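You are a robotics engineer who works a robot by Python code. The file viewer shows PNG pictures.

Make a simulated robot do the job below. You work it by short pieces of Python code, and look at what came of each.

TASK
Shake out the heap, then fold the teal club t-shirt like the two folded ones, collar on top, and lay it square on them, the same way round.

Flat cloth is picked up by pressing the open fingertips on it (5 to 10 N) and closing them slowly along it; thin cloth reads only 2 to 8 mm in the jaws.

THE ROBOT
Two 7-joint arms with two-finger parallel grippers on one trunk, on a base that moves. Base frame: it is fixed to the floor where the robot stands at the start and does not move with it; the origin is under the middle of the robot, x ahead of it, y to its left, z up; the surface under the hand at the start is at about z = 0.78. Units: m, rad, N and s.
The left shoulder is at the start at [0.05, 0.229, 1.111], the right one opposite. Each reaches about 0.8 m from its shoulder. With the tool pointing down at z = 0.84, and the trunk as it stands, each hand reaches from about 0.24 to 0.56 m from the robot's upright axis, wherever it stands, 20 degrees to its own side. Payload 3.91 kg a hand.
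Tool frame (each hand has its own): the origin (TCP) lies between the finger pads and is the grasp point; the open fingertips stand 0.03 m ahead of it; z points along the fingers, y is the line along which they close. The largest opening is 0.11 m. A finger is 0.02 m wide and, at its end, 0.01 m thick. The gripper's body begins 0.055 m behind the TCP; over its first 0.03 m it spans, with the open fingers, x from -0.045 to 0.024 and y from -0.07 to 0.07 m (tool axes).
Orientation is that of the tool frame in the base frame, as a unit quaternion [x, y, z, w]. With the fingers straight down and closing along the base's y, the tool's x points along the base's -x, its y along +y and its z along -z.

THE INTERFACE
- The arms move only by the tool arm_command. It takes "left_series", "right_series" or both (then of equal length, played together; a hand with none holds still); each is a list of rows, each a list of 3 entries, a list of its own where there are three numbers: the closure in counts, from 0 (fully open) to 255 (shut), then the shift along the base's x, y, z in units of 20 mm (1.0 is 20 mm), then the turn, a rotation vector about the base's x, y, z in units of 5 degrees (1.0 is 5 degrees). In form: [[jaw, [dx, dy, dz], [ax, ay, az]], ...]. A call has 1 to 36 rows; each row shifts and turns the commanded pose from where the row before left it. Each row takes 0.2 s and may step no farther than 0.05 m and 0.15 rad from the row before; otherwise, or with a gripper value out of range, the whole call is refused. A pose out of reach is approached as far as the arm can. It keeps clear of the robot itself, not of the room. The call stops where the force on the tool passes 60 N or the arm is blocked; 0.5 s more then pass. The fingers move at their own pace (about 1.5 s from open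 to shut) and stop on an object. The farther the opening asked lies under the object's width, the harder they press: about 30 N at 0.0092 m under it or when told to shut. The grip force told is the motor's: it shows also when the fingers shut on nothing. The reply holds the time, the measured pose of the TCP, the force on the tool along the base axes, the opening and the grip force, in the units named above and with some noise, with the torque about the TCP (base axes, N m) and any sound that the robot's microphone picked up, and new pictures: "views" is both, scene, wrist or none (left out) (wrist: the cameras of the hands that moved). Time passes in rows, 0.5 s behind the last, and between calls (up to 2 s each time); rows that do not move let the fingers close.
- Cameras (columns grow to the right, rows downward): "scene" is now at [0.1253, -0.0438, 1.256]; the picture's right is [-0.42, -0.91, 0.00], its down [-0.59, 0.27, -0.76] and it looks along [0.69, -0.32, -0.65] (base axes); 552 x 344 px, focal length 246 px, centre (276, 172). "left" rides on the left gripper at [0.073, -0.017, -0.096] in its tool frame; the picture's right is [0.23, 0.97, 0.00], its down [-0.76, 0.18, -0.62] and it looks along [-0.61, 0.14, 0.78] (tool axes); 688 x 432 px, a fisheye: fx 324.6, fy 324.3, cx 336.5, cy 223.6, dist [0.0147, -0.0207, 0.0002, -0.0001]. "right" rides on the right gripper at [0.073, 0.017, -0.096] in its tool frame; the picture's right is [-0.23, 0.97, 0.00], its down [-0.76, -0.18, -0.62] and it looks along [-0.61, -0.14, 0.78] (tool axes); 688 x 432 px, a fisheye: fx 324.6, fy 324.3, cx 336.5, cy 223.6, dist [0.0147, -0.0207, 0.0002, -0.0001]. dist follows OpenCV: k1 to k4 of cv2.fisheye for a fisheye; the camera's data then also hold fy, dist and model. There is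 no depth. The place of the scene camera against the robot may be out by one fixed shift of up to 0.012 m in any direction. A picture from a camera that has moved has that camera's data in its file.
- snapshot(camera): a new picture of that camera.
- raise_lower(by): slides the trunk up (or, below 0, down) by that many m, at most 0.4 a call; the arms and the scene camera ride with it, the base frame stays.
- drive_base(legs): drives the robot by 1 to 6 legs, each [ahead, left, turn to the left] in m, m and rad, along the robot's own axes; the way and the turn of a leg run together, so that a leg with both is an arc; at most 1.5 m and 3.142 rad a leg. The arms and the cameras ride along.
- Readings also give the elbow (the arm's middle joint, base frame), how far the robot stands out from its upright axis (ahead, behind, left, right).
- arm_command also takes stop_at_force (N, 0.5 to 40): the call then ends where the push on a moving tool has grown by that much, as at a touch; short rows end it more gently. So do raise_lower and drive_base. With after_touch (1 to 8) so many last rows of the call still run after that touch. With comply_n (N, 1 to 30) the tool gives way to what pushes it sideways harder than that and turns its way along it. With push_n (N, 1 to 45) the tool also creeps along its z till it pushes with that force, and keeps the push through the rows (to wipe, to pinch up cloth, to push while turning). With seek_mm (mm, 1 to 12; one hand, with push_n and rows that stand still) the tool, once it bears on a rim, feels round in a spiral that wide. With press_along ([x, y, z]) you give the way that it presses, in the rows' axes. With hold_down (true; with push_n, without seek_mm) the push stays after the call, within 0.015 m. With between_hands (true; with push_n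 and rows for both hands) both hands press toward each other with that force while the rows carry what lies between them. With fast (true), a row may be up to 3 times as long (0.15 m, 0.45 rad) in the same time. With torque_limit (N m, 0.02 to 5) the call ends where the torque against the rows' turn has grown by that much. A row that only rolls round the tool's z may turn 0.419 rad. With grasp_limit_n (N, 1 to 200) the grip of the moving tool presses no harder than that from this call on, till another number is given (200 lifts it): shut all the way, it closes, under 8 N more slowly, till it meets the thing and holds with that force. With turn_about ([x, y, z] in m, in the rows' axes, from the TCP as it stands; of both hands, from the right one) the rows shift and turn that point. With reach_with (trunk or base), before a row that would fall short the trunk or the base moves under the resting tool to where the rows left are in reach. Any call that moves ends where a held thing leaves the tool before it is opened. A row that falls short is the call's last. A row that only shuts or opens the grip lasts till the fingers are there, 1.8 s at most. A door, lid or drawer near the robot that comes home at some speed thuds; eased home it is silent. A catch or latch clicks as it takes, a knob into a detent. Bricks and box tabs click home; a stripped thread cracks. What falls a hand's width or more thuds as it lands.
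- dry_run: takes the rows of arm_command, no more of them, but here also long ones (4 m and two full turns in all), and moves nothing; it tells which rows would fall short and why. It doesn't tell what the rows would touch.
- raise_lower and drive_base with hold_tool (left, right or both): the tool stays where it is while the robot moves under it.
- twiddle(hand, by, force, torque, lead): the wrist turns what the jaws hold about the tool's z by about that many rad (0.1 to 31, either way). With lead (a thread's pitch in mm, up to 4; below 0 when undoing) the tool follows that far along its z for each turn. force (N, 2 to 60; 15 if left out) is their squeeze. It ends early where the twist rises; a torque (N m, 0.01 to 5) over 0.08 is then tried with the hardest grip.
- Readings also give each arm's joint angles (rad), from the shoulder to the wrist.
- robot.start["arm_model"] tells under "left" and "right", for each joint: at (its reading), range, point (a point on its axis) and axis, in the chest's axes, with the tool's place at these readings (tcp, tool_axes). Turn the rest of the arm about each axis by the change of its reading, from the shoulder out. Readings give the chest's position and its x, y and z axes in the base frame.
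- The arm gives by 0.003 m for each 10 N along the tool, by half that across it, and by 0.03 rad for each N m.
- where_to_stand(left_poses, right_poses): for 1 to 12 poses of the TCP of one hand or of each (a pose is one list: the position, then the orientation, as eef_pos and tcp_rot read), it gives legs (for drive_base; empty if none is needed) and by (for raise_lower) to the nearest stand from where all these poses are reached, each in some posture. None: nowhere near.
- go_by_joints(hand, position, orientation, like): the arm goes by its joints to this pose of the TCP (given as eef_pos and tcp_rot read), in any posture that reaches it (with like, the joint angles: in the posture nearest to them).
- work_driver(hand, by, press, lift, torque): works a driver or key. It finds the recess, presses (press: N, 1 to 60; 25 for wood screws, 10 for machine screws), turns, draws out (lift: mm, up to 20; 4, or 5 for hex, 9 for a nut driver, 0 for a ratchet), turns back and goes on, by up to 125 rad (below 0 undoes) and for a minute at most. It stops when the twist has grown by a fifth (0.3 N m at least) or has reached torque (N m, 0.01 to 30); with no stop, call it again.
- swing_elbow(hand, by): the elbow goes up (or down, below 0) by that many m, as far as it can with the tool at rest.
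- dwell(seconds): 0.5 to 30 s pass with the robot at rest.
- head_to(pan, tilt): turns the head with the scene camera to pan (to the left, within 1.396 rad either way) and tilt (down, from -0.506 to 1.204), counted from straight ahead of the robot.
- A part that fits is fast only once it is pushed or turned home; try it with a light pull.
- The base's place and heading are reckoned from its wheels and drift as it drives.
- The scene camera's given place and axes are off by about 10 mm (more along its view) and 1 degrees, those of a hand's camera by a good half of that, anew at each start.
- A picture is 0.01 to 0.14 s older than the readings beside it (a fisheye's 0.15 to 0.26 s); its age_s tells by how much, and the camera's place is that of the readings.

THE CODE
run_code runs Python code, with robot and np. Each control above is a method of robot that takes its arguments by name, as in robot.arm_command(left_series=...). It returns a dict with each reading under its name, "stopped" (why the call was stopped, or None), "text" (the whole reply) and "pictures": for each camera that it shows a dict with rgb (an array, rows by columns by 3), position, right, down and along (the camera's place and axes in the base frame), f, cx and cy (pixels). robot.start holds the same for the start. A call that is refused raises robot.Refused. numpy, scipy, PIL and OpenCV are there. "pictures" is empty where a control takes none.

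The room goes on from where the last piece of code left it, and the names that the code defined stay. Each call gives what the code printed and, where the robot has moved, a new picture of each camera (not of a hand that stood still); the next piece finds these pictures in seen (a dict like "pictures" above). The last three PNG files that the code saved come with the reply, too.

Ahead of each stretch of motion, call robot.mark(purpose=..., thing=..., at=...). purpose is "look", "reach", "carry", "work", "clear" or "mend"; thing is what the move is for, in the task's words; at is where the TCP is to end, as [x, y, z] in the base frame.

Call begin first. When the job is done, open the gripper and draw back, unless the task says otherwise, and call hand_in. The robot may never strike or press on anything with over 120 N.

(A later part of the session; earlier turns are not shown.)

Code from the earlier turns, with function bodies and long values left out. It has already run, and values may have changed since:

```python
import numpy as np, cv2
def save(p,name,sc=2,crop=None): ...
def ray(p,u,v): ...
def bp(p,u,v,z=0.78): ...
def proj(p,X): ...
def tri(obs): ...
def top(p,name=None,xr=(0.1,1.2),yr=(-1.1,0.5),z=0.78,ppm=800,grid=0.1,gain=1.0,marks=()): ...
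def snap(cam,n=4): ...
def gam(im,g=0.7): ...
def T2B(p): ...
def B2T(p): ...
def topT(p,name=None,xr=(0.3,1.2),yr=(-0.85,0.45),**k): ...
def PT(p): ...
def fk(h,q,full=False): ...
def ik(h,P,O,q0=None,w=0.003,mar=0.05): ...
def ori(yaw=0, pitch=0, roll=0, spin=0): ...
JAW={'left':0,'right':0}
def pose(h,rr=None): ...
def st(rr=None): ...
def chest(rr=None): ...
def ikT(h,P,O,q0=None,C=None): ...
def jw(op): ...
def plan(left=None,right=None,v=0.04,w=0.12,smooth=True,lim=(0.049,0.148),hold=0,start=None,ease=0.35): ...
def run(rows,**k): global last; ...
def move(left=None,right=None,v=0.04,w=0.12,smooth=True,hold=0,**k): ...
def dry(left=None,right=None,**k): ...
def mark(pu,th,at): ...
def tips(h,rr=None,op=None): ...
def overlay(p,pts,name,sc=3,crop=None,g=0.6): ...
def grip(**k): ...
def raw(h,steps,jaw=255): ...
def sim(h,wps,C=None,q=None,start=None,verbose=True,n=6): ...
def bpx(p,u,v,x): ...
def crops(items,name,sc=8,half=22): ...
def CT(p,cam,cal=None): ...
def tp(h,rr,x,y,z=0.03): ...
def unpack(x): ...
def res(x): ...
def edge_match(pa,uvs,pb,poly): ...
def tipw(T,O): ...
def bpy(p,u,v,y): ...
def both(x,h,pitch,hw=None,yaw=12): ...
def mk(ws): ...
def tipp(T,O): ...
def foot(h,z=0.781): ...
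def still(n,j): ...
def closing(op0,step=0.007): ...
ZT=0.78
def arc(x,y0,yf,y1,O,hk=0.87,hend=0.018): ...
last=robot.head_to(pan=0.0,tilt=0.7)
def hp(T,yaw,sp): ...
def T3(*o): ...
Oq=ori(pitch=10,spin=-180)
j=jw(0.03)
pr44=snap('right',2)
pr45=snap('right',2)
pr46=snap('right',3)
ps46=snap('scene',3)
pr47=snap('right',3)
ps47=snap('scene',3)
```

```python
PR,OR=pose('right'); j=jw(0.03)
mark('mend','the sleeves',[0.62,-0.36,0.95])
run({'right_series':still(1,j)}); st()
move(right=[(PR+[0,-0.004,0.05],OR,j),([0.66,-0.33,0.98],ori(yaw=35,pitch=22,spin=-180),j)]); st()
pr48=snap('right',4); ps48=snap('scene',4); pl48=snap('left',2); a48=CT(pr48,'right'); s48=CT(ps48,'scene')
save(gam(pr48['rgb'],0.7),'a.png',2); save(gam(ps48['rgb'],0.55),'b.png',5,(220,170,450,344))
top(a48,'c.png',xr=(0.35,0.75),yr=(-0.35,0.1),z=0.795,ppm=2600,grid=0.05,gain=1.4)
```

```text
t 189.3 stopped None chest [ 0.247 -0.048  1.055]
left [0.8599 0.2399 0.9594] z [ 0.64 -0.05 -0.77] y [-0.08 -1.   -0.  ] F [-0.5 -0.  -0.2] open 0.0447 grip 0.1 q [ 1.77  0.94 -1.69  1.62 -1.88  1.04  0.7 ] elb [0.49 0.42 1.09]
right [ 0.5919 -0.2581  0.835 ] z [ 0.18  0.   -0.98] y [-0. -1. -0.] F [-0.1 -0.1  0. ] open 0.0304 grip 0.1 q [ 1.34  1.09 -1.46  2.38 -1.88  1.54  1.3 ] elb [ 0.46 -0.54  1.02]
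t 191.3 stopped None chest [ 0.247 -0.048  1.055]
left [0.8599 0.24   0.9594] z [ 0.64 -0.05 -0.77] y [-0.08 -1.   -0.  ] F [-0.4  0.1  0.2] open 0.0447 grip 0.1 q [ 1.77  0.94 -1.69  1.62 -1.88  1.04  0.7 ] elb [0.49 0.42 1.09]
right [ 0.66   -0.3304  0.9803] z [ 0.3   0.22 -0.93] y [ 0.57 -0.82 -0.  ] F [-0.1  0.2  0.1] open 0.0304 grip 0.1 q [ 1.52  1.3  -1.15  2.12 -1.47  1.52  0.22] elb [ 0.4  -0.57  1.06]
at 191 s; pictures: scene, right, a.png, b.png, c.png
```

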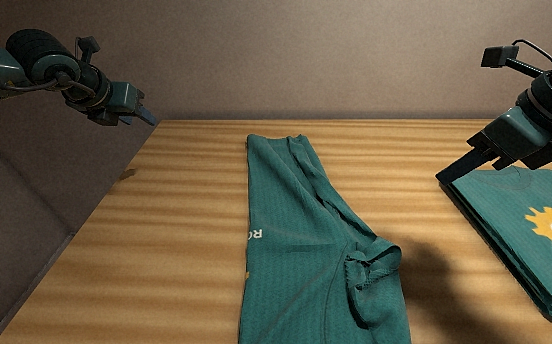

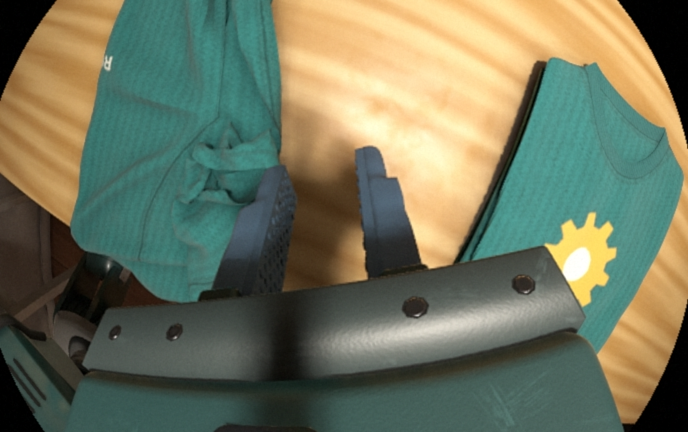

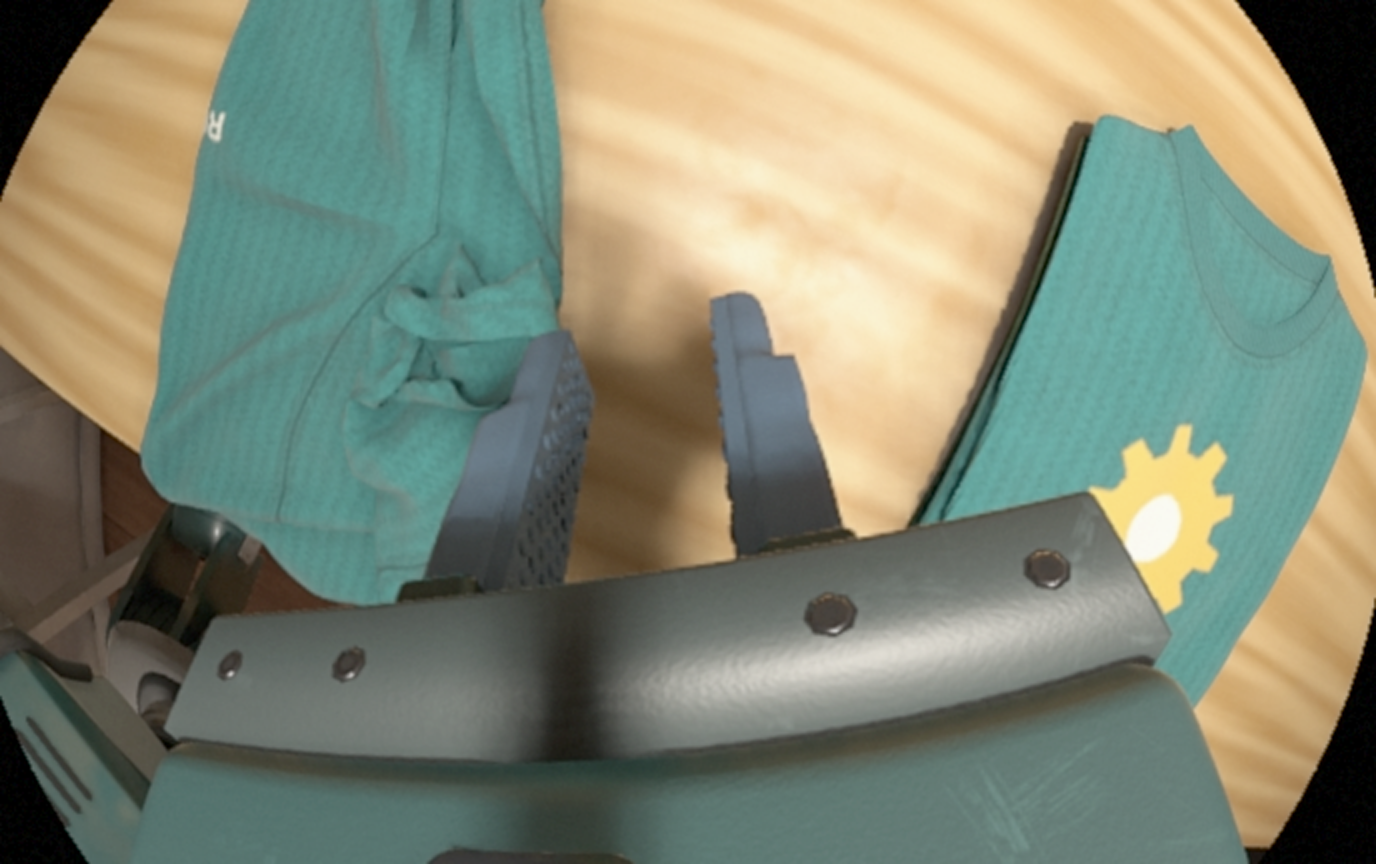

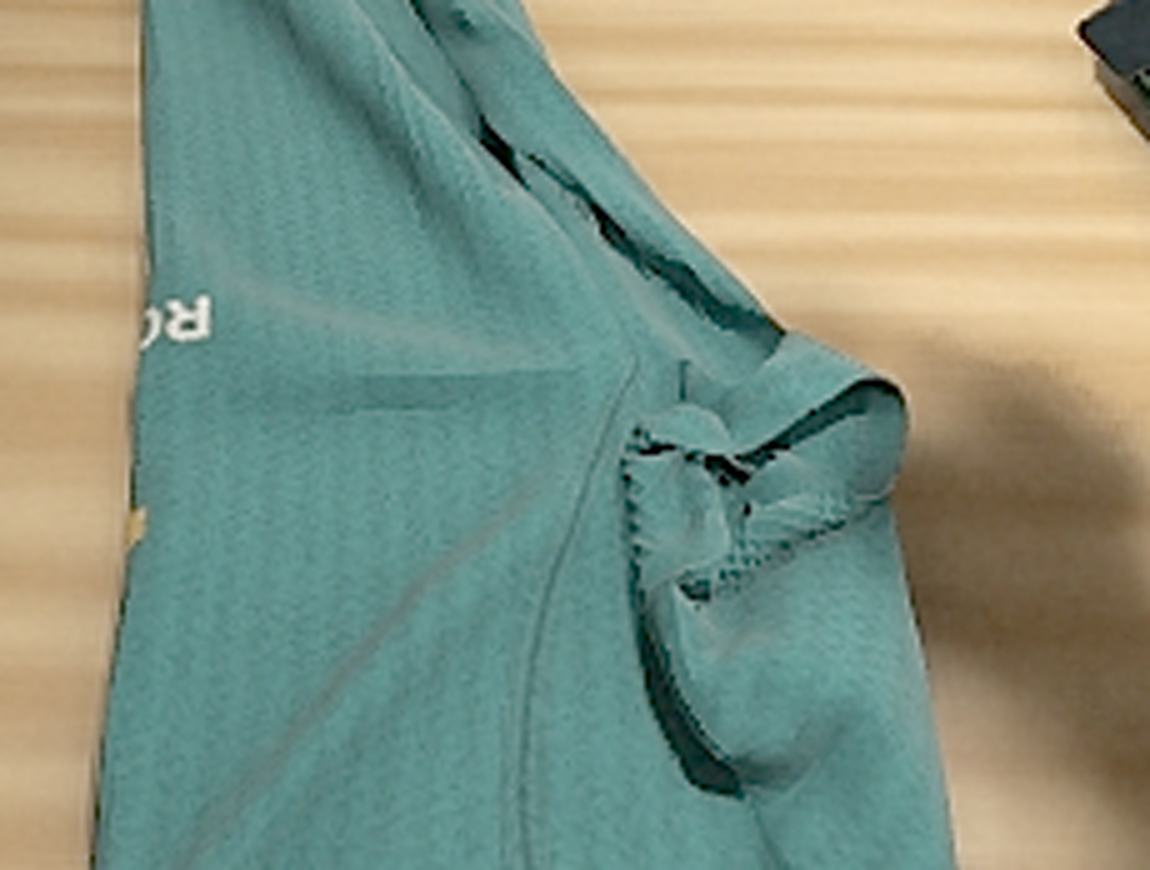

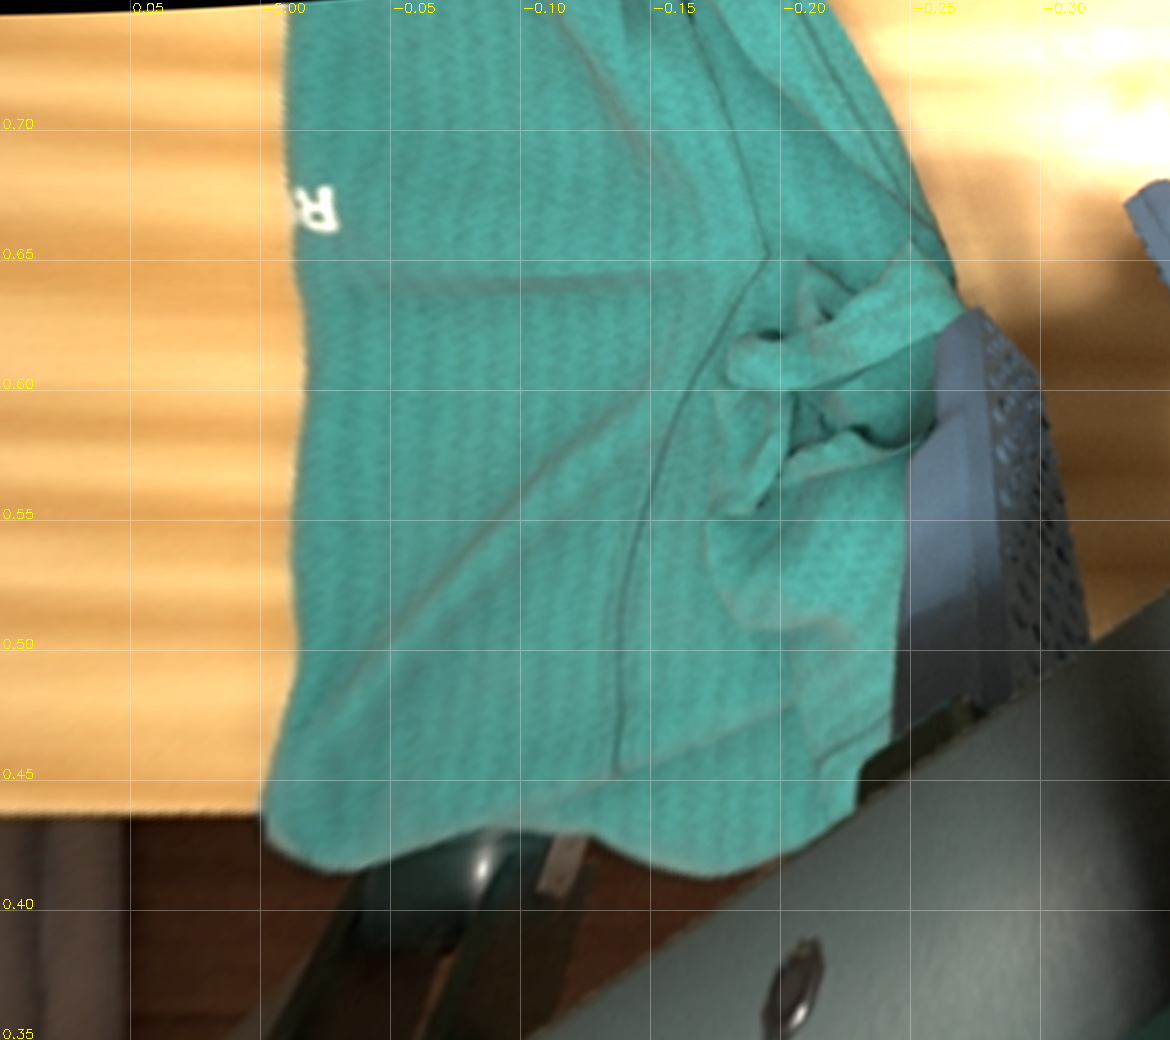

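```python
st()
```

```text
t 191.3 stopped None chest [ 0.247 -0.048  1.055]
left [0.8599 0.24   0.9594] z [ 0.64 -0.05 -0.77] y [-0.08 -1.   -0.  ] F [-0.4  0.1  0.2] open 0.0447 grip 0.1 q [ 1.77  0.94 -1.69  1.62 -1.88  1.04  0.7 ] elb [0.49 0.42 1.09]
right [ 0.66   -0.3304  0.9803] z [ 0.3   0.22 -0.93] y [ 0.57 -0.82 -0.  ] F [-0.1  0.2  0.1] open 0.0304 grip 0.1 q [ 1.52  1.3  -1.15  2.12 -1.47  1.52  0.22] elb [ 0.4  -0.57  1.06]
at 191 s; pictures: none, as the robot has not moved
```

```python
ps=CT(snap('scene',6),'scene'); pr=CT(snap('right',4),'right'); pl=CT(snap('left',4),'left')
save(gam(ps['rgb'],0.7),'s49.png',2.5)
save(gam(pr['rgb'],0.7),'r49.png',2)
top(dict(ps,rgb=gam(ps['rgb'],0.7)),'t49.png',xr=(0.35,1.15),yr=(-0.5,0.4),z=0.786,ppm=1100)
```

```text
at 191 s; pictures: s49.png, r49.png, t49.png
```

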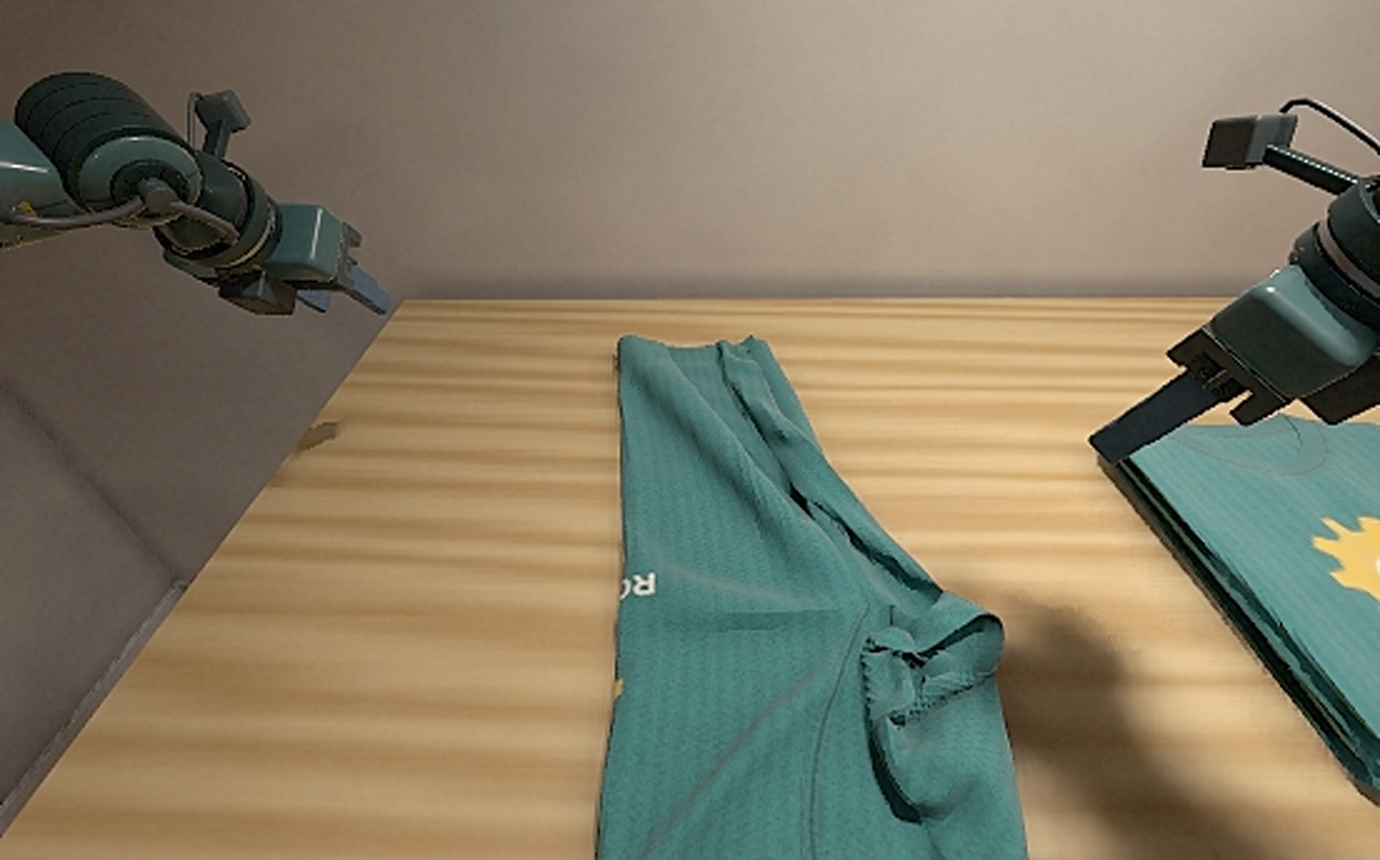

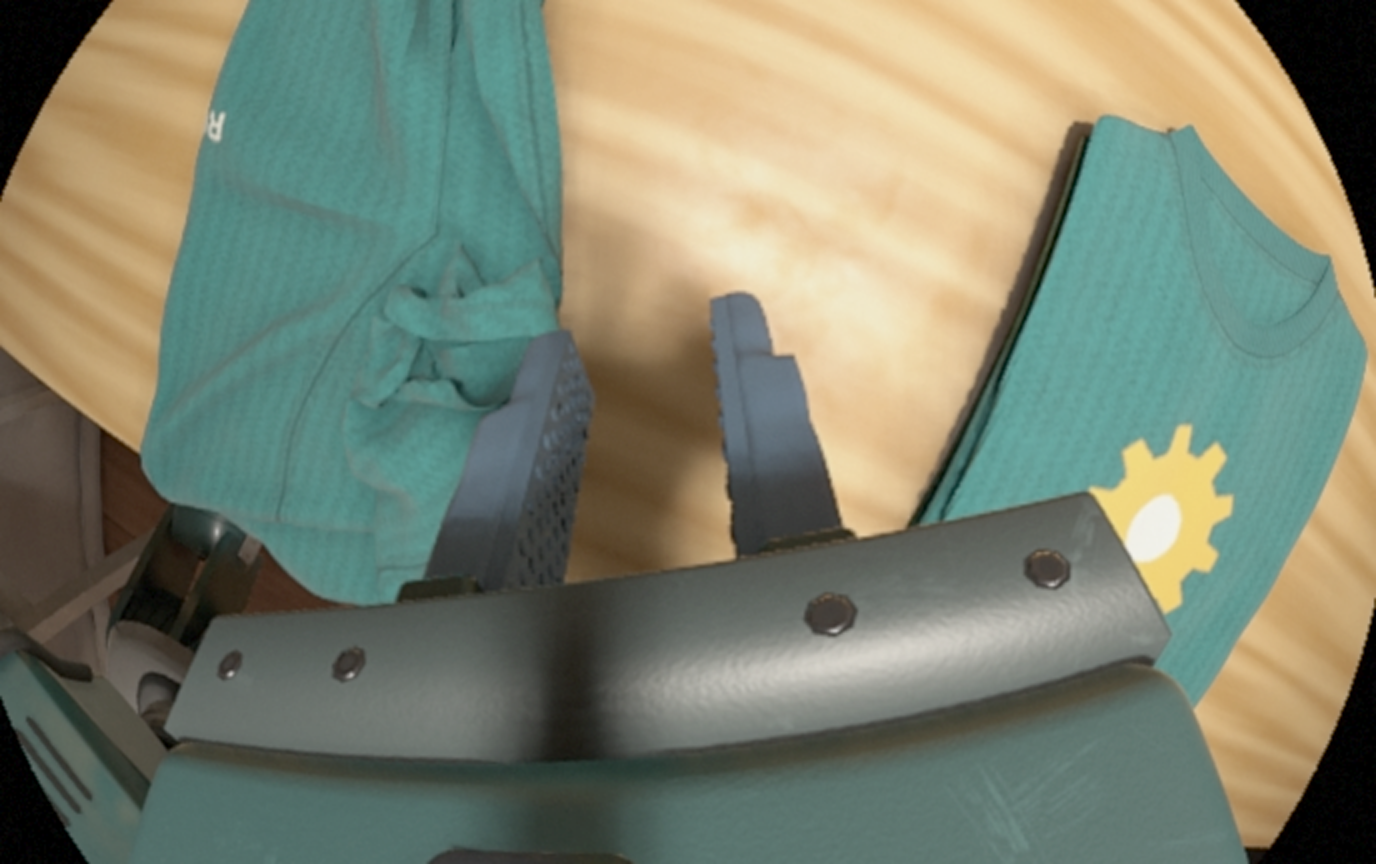

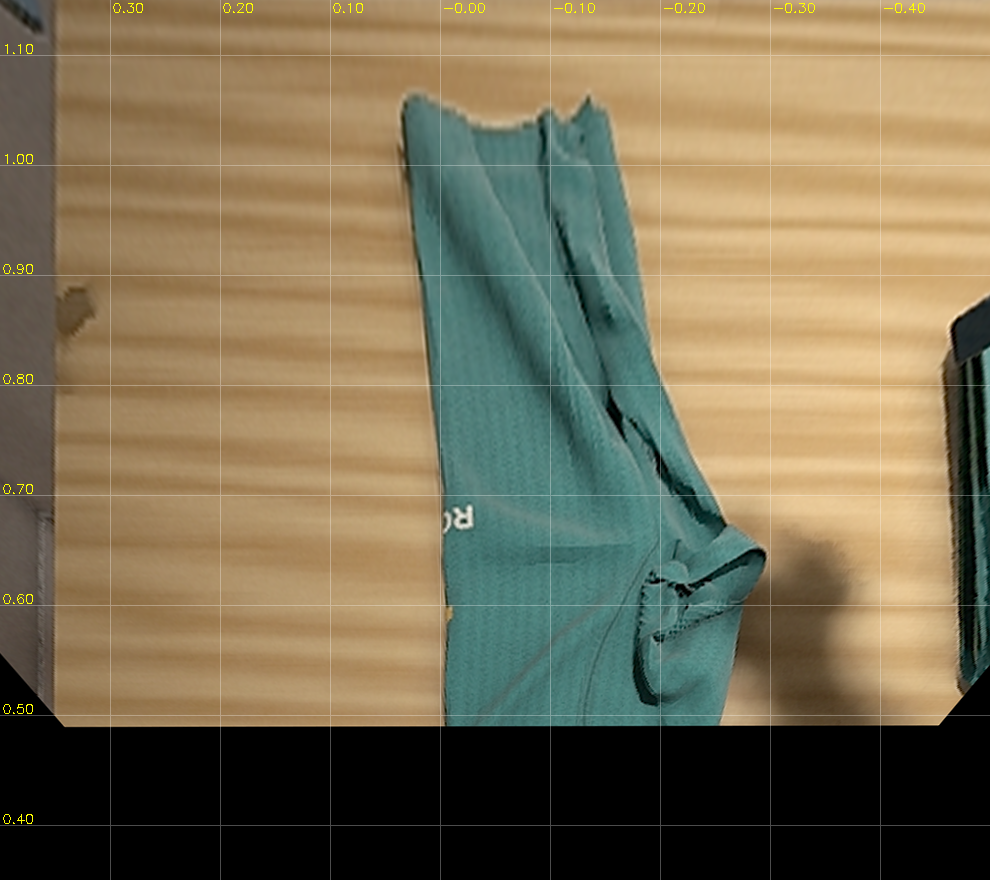

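```python
def enh(im,cl=3.0):
    lab=cv2.cvtColor(np.ascontiguousarray(im),cv2.COLOR_RGB2LAB); lab[...,0]=cv2.createCLAHE(cl,(4,4)).apply(lab[...,0]); return cv2.cvtColor(lab,cv2.COLOR_LAB2RGB)
pr=CT(snap('right',10),'right'); ps=CT(snap('scene',10),'scene')
save(enh(pr['rgb'][80:310,120:320]),'a.png',5)
save(enh(gam(ps['rgb'],0.7)[200:344,310:430]),'b.png',8)
save(gam(pl['rgb'],0.7),'c.png',2)
```

```text
at 191 s; pictures: a.png, b.png, c.png
```

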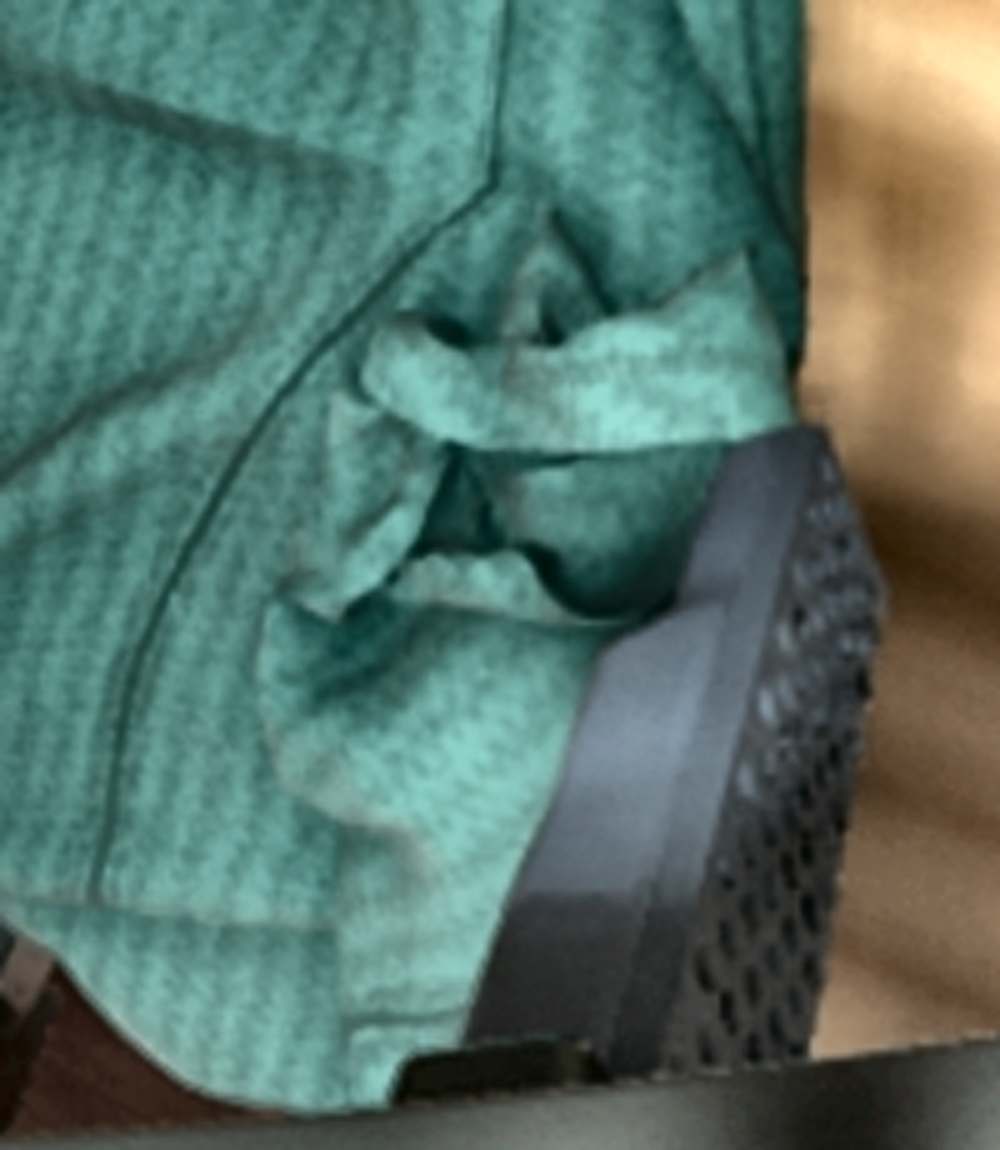

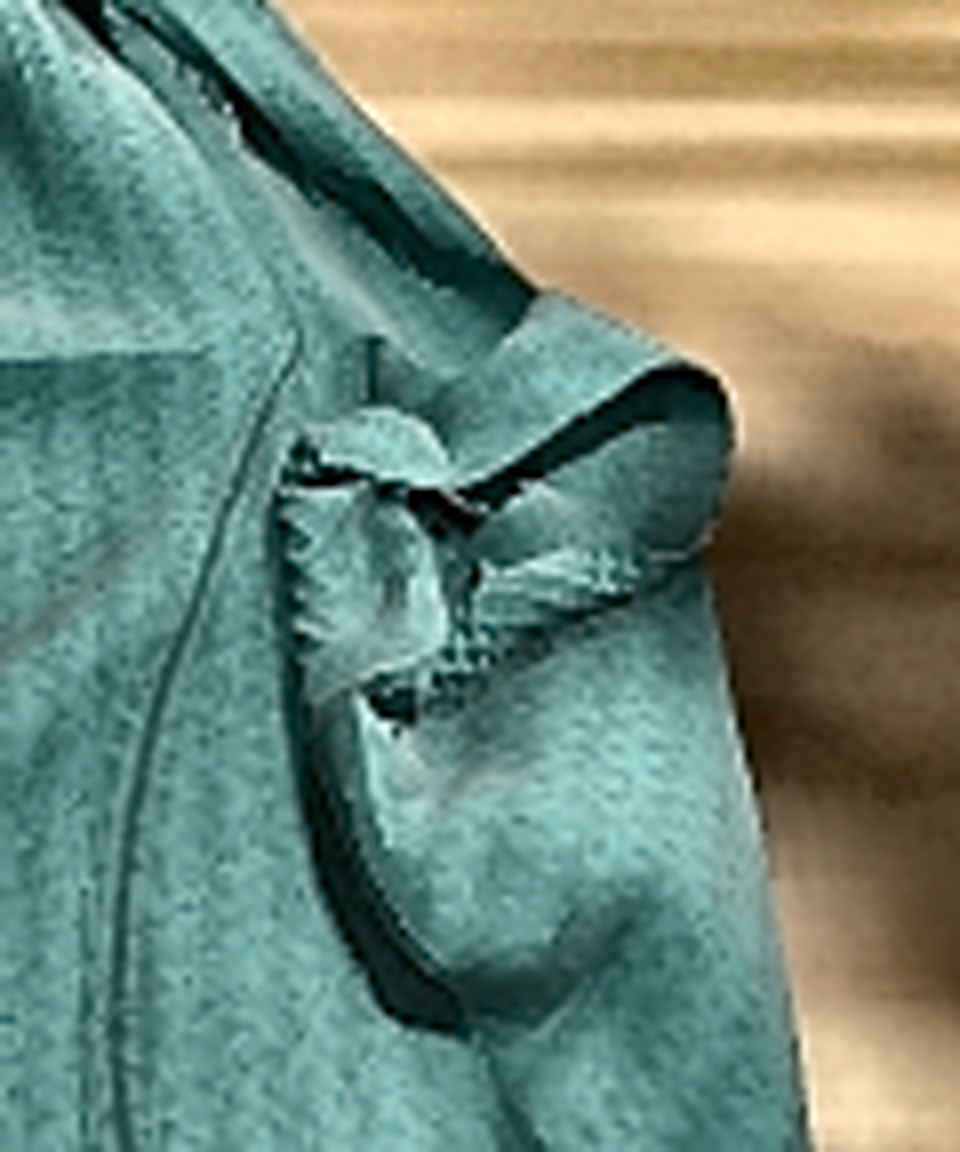

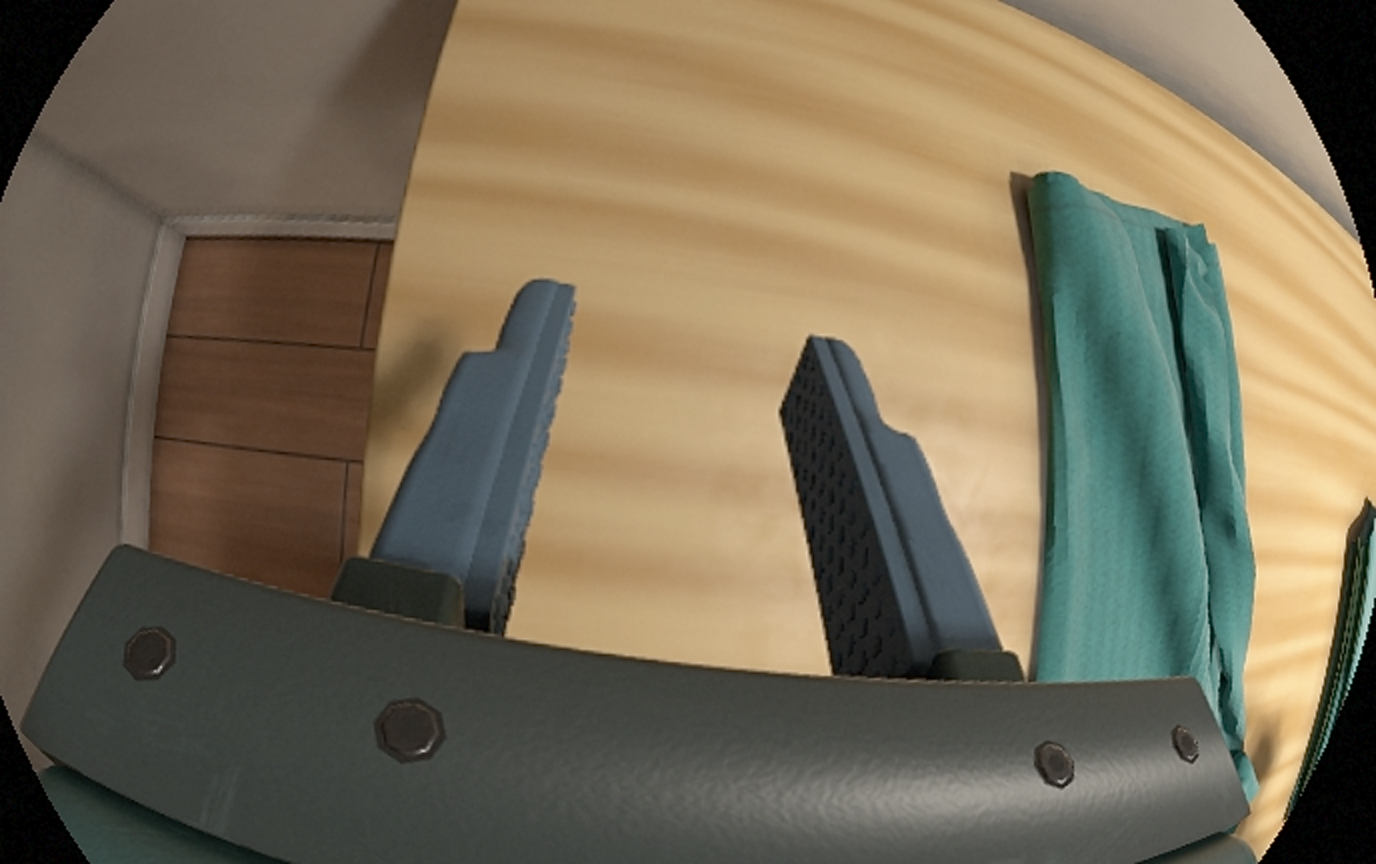

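```python
C=(0.057,-0.048,1.205)
for yaw in(-25,0):
    O0=ori(yaw=yaw,pitch=42,spin=0)
    q=sim('left',[(tipp([0.47,-0.10,0.88],O0),O0),(tipp([0.485,-0.15,0.79],O0),O0)],C=C,start=(pose('left')[0]+[-0.19,0,0.15],pose('left')[1]),n=12)
mark('mend','teal club t-shirt',[0.67,0.24,1.11])
last=robot.drive_base(legs=[[-0.19,0,0]]); last=robot.raise_lower(by=0.15); last=robot.head_to(pan=0,tilt=0.88); st()
ps=CT(snap('scene',8),'scene')
save(gam(ps['rgb'],0.7),'s50.png',2.5)
top(dict(ps,rgb=enh(gam(ps['rgb'],0.7),2)),'t50.png',xr=(0.33,0.8),yr=(-0.35,0.1),z=0.786,ppm=2000,grid=0.05)
```

```text
left [ 0.45 -0.09  0.9 ] [-0.   -0.06 -0.43  2.04 -2.81  1.29  2.95] err 0.027 0.36
left [ 0.47 -0.14  0.81] [ 0.03 -0.08 -0.53  1.66 -2.81  0.95  2.95] err 0.027 0.38
left [ 0.45 -0.1   0.9 ] [ 1.76 -0.2  -2.27  1.89 -2.29  1.28 -0.75] err 0.0 0.0
left [ 0.46 -0.15  0.81] [ 1.47 -0.35 -2.36  1.49 -2.37  1.21 -0.82] err 0.0 0.0
t 196.5 stopped None chest [ 0.062 -0.049  1.203]
left [0.6743 0.2389 1.1091] z [ 0.64 -0.05 -0.77] y [-0.08 -1.   -0.  ] F [-0.5 -0.   0. ] open 0.0447 grip 0.1 q [ 1.78  0.94 -1.7   1.62 -1.87  1.04  0.7 ] elb [0.31 0.42 1.24]
right [ 0.4745 -0.3313  1.1301] z [ 0.31  0.21 -0.93] y [ 0.57 -0.82 -0.  ] F [-0.2  0.  -0.1] open 0.0304 grip 0.0 q [ 1.54  1.3  -1.16  2.11 -1.47  1.52  0.23] elb [ 0.21 -0.57  1.21]
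at 196 s; pictures: scene, right, left, s50.png, t50.png
```

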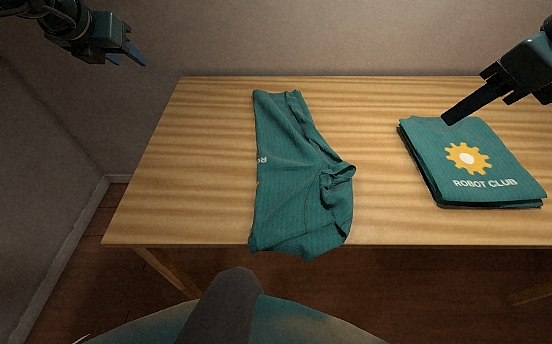

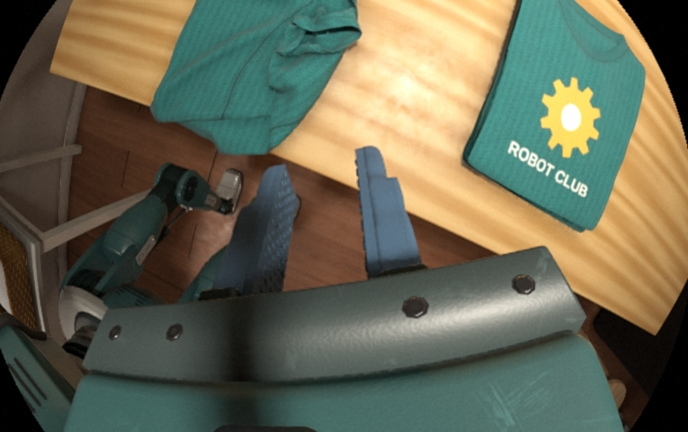

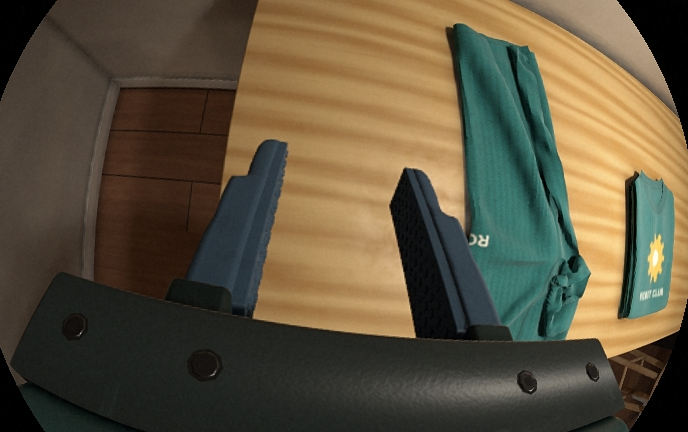

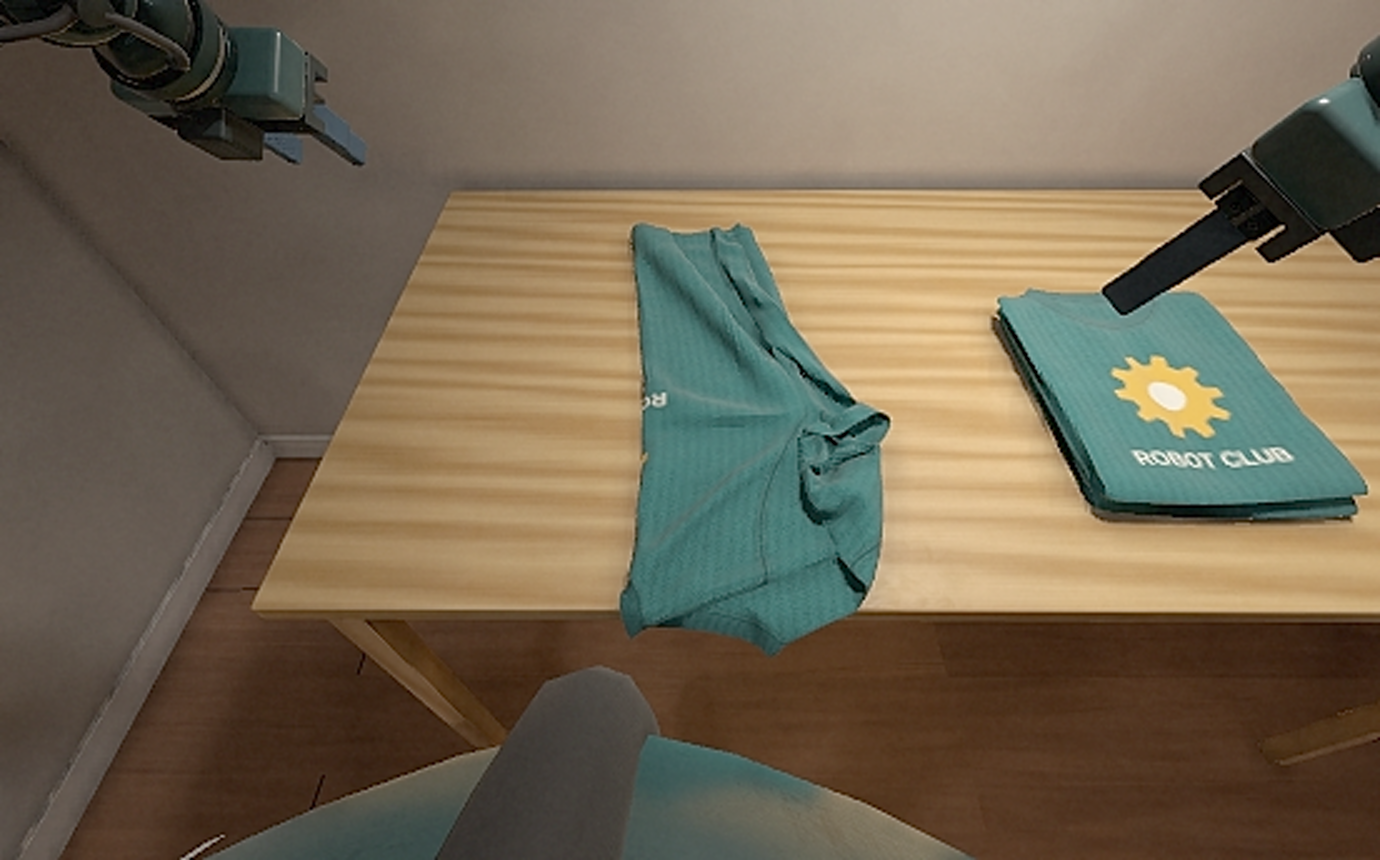

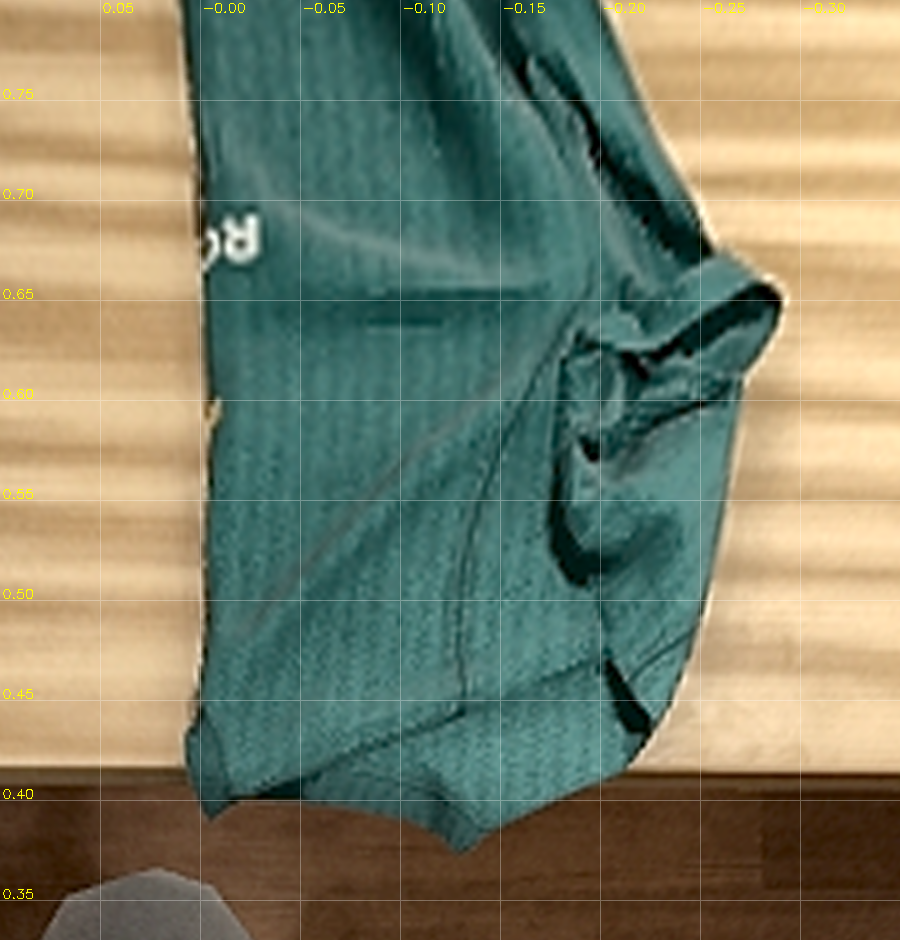

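```python
O0=ori(yaw=-12,pitch=42,spin=0); Om=ori(yaw=-12,pitch=35,spin=90)
G=np.array([0.474,-0.162,ZT+0.007+0.022])
wl=[(tipp([0.56,0.03,0.96],Om),Om,jw(0.036)),(tipp([0.47,-0.145,0.85],O0),O0),(tipp(G,O0),O0)]
dry(left=wl)
sim('left',[w[:2] for w in wl]);
```

```text
29 rows
every row is in reach
left [0.54 0.03 0.98] [ 1.77  0.57 -2.    2.04 -2.23  1.08 -0.06] err 0.0 0.0
left [ 0.45 -0.14  0.87] [ 1.71 -0.29 -2.33  1.8  -2.4   1.15 -0.82] err 0.0 0.0
left [ 0.45 -0.16  0.83] [ 1.59 -0.35 -2.39  1.64 -2.44  1.11 -0.83] err 0.0 0.0
at 196 s; pictures: scene
```

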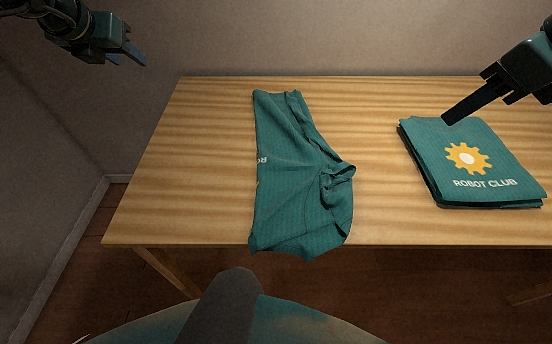

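```python
mark('mend','left sleeve of the teal club t-shirt',tipp(G,O0))
move(left=wl); st()
ps=CT(snap('scene',6),'scene'); pl=CT(snap('left',4),'left')
overlay(ps,foot('left',0.786),'a.png',5,(230,140,400,290),0.7)
overlay(pl,foot('left',0.786),'b.png',2,None,0.7)
print(tips('left').round(3))
```

```text
t 202.7 stopped None chest [ 0.062 -0.049  1.204]
left [ 0.4545 -0.1578  0.831 ] z [ 0.65 -0.14 -0.74] y [ 0.21  0.98 -0.  ] F [-0.5 -0.  -0.1] open 0.0356 grip 0.1 q [ 1.42 -0.2  -2.22  1.64 -2.57  1.25 -1.02] elb [0.41 0.1  1.15]
right [ 0.4745 -0.3312  1.1306] z [ 0.31  0.21 -0.93] y [ 0.57 -0.82 -0.  ] F [-0.2 -0.1 -0.2] open 0.0304 grip 0.0 q [ 1.53  1.3  -1.16  2.11 -1.47  1.52  0.23] elb [ 0.21 -0.57  1.21]
[[ 0.463 -0.178  0.802]
 [ 0.461 -0.188  0.802]
 [ 0.476 -0.191  0.815]
 [ 0.478 -0.181  0.815]
 [ 0.471 -0.143  0.802]
 [ 0.473 -0.133  0.802]
 [ 0.487 -0.136  0.815]
 [ 0.485 -0.146  0.815]]
at 203 s; pictures: scene, left, a.png, b.png
```

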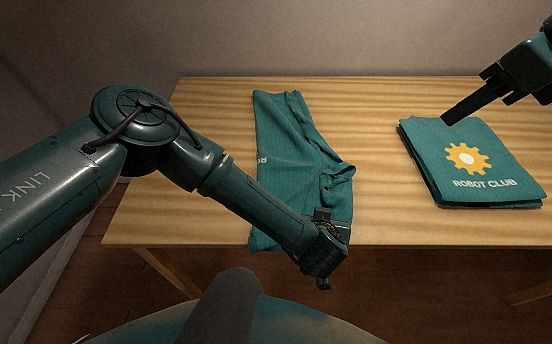

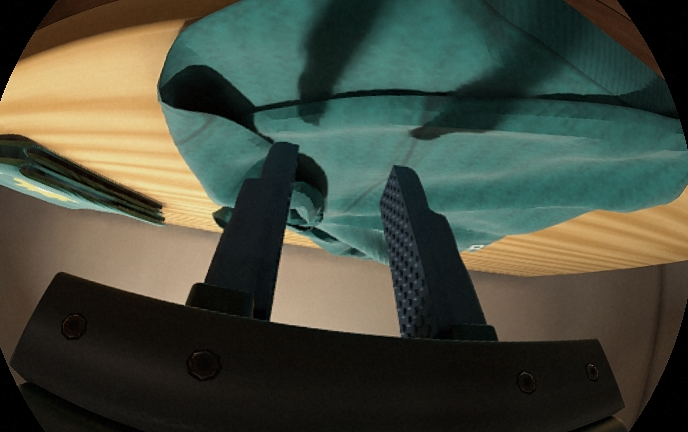

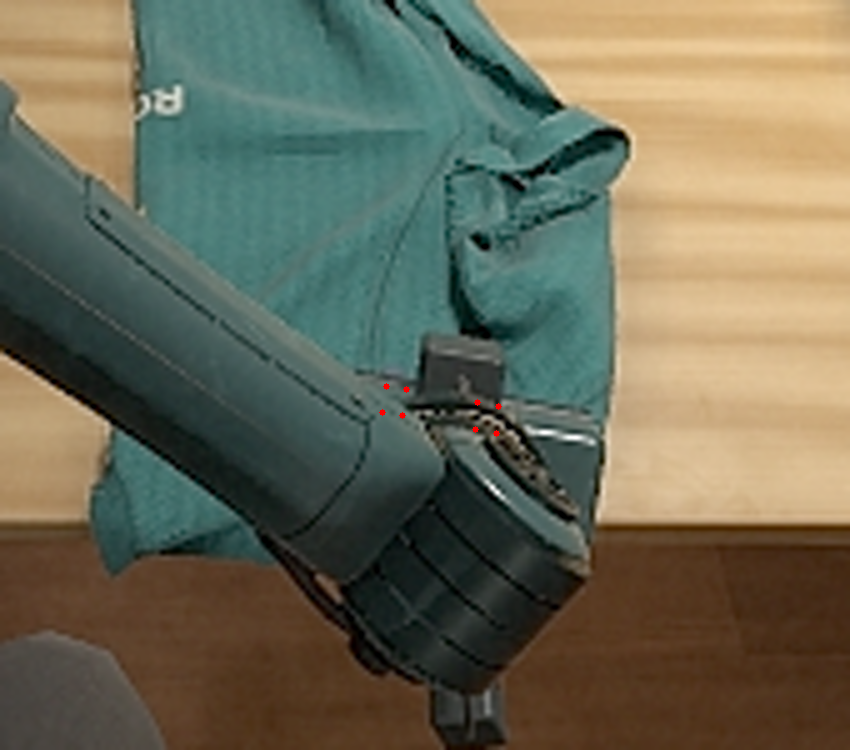

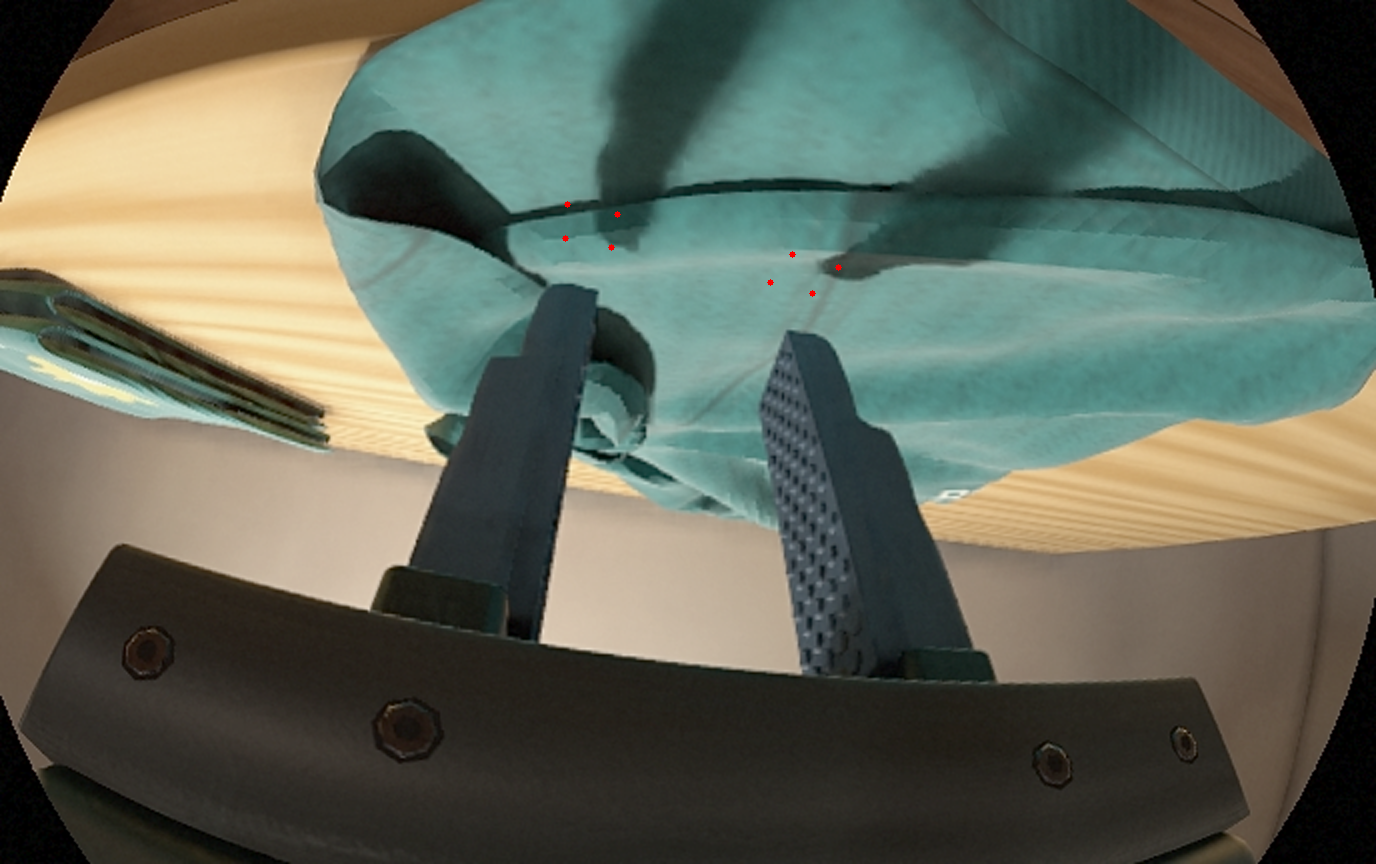

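```python
G2=np.array([0.487,-0.160,ZT+0.007+0.006])
move(left=[(tipp(G2,O0),O0)],v=0.012)
run({'left_series':still(4,JAW['left'])},push_n=5,press_along=[0,0,-1]); st(); print(tips('left').round(4)[[0,4]])
run({'left_series':closing(0.036)},push_n=5,press_along=[0,0,-1]); st()
P,O=pose('left')
move(left=[(P+[0,0.004,0.035],O0)],v=0.02,hold=1); st()
pl=CT(snap('left',4),'left'); save(gam(pl['rgb'][::-1,::-1],0.7),'b.png',2)
```

```text
t 204.4 stopped None chest [ 0.062 -0.049  1.204]
left [ 0.4675 -0.1558  0.8117] z [ 0.66 -0.14 -0.74] y [0.21 0.98 0.  ] F [-0.8  0.5  3.6] open 0.0356 grip 0.1 q [ 1.38 -0.21 -2.26  1.56 -2.59  1.19 -1.04] elb [0.4  0.1  1.14]
right [ 0.4742 -0.3312  1.1304] z [ 0.31  0.21 -0.93] y [ 0.57 -0.82 -0.  ] F [-0.3 -0.1 -0.3] open 0.0304 grip 0.1 q [ 1.53  1.3  -1.16  2.11 -1.47  1.52  0.23] elb [ 0.21 -0.57  1.21]
[[ 0.4763 -0.1757  0.7827]
 [ 0.4837 -0.1409  0.7828]]
t 211.0 stopped None chest [ 0.062 -0.049  1.204]
left [ 0.4675 -0.1558  0.8116] z [ 0.66 -0.14 -0.74] y [ 0.21  0.98 -0.  ] F [-0.4  0.1  4.7] open 0.0077 grip 5.8 q [ 1.38 -0.2  -2.26  1.57 -2.6   1.19 -1.03] elb [0.4  0.1  1.13]
right [ 0.4742 -0.3313  1.1304] z [ 0.31  0.21 -0.93] y [ 0.57 -0.82 -0.  ] F [-0.3 -0.2 -0.3] open 0.0304 grip 0.1 q [ 1.53  1.3  -1.16  2.11 -1.47  1.52  0.23] elb [ 0.21 -0.57  1.21]
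t 211.9 stopped None chest [ 0.062 -0.049  1.204]
left [ 0.4676 -0.1521  0.8442] z [ 0.65 -0.14 -0.74] y [0.21 0.98 0.01] F [-0.4 -0.2 -0.4] open 0.007 grip 3.2 q [ 1.46 -0.18 -2.21  1.66 -2.54  1.23 -1.06] elb [0.41 0.11 1.16]
right [ 0.4747 -0.3315  1.1302] z [ 0.31  0.21 -0.93] y [ 0.57 -0.82 -0.  ] F [-0.1 -0.1 -0.3] open 0.0304 grip 0.1 q [ 1.53  1.3  -1.16  2.11 -1.47  1.52  0.23] elb [ 0.21 -0.57  1.21]
at 212 s; pictures: scene, left, b.png
```

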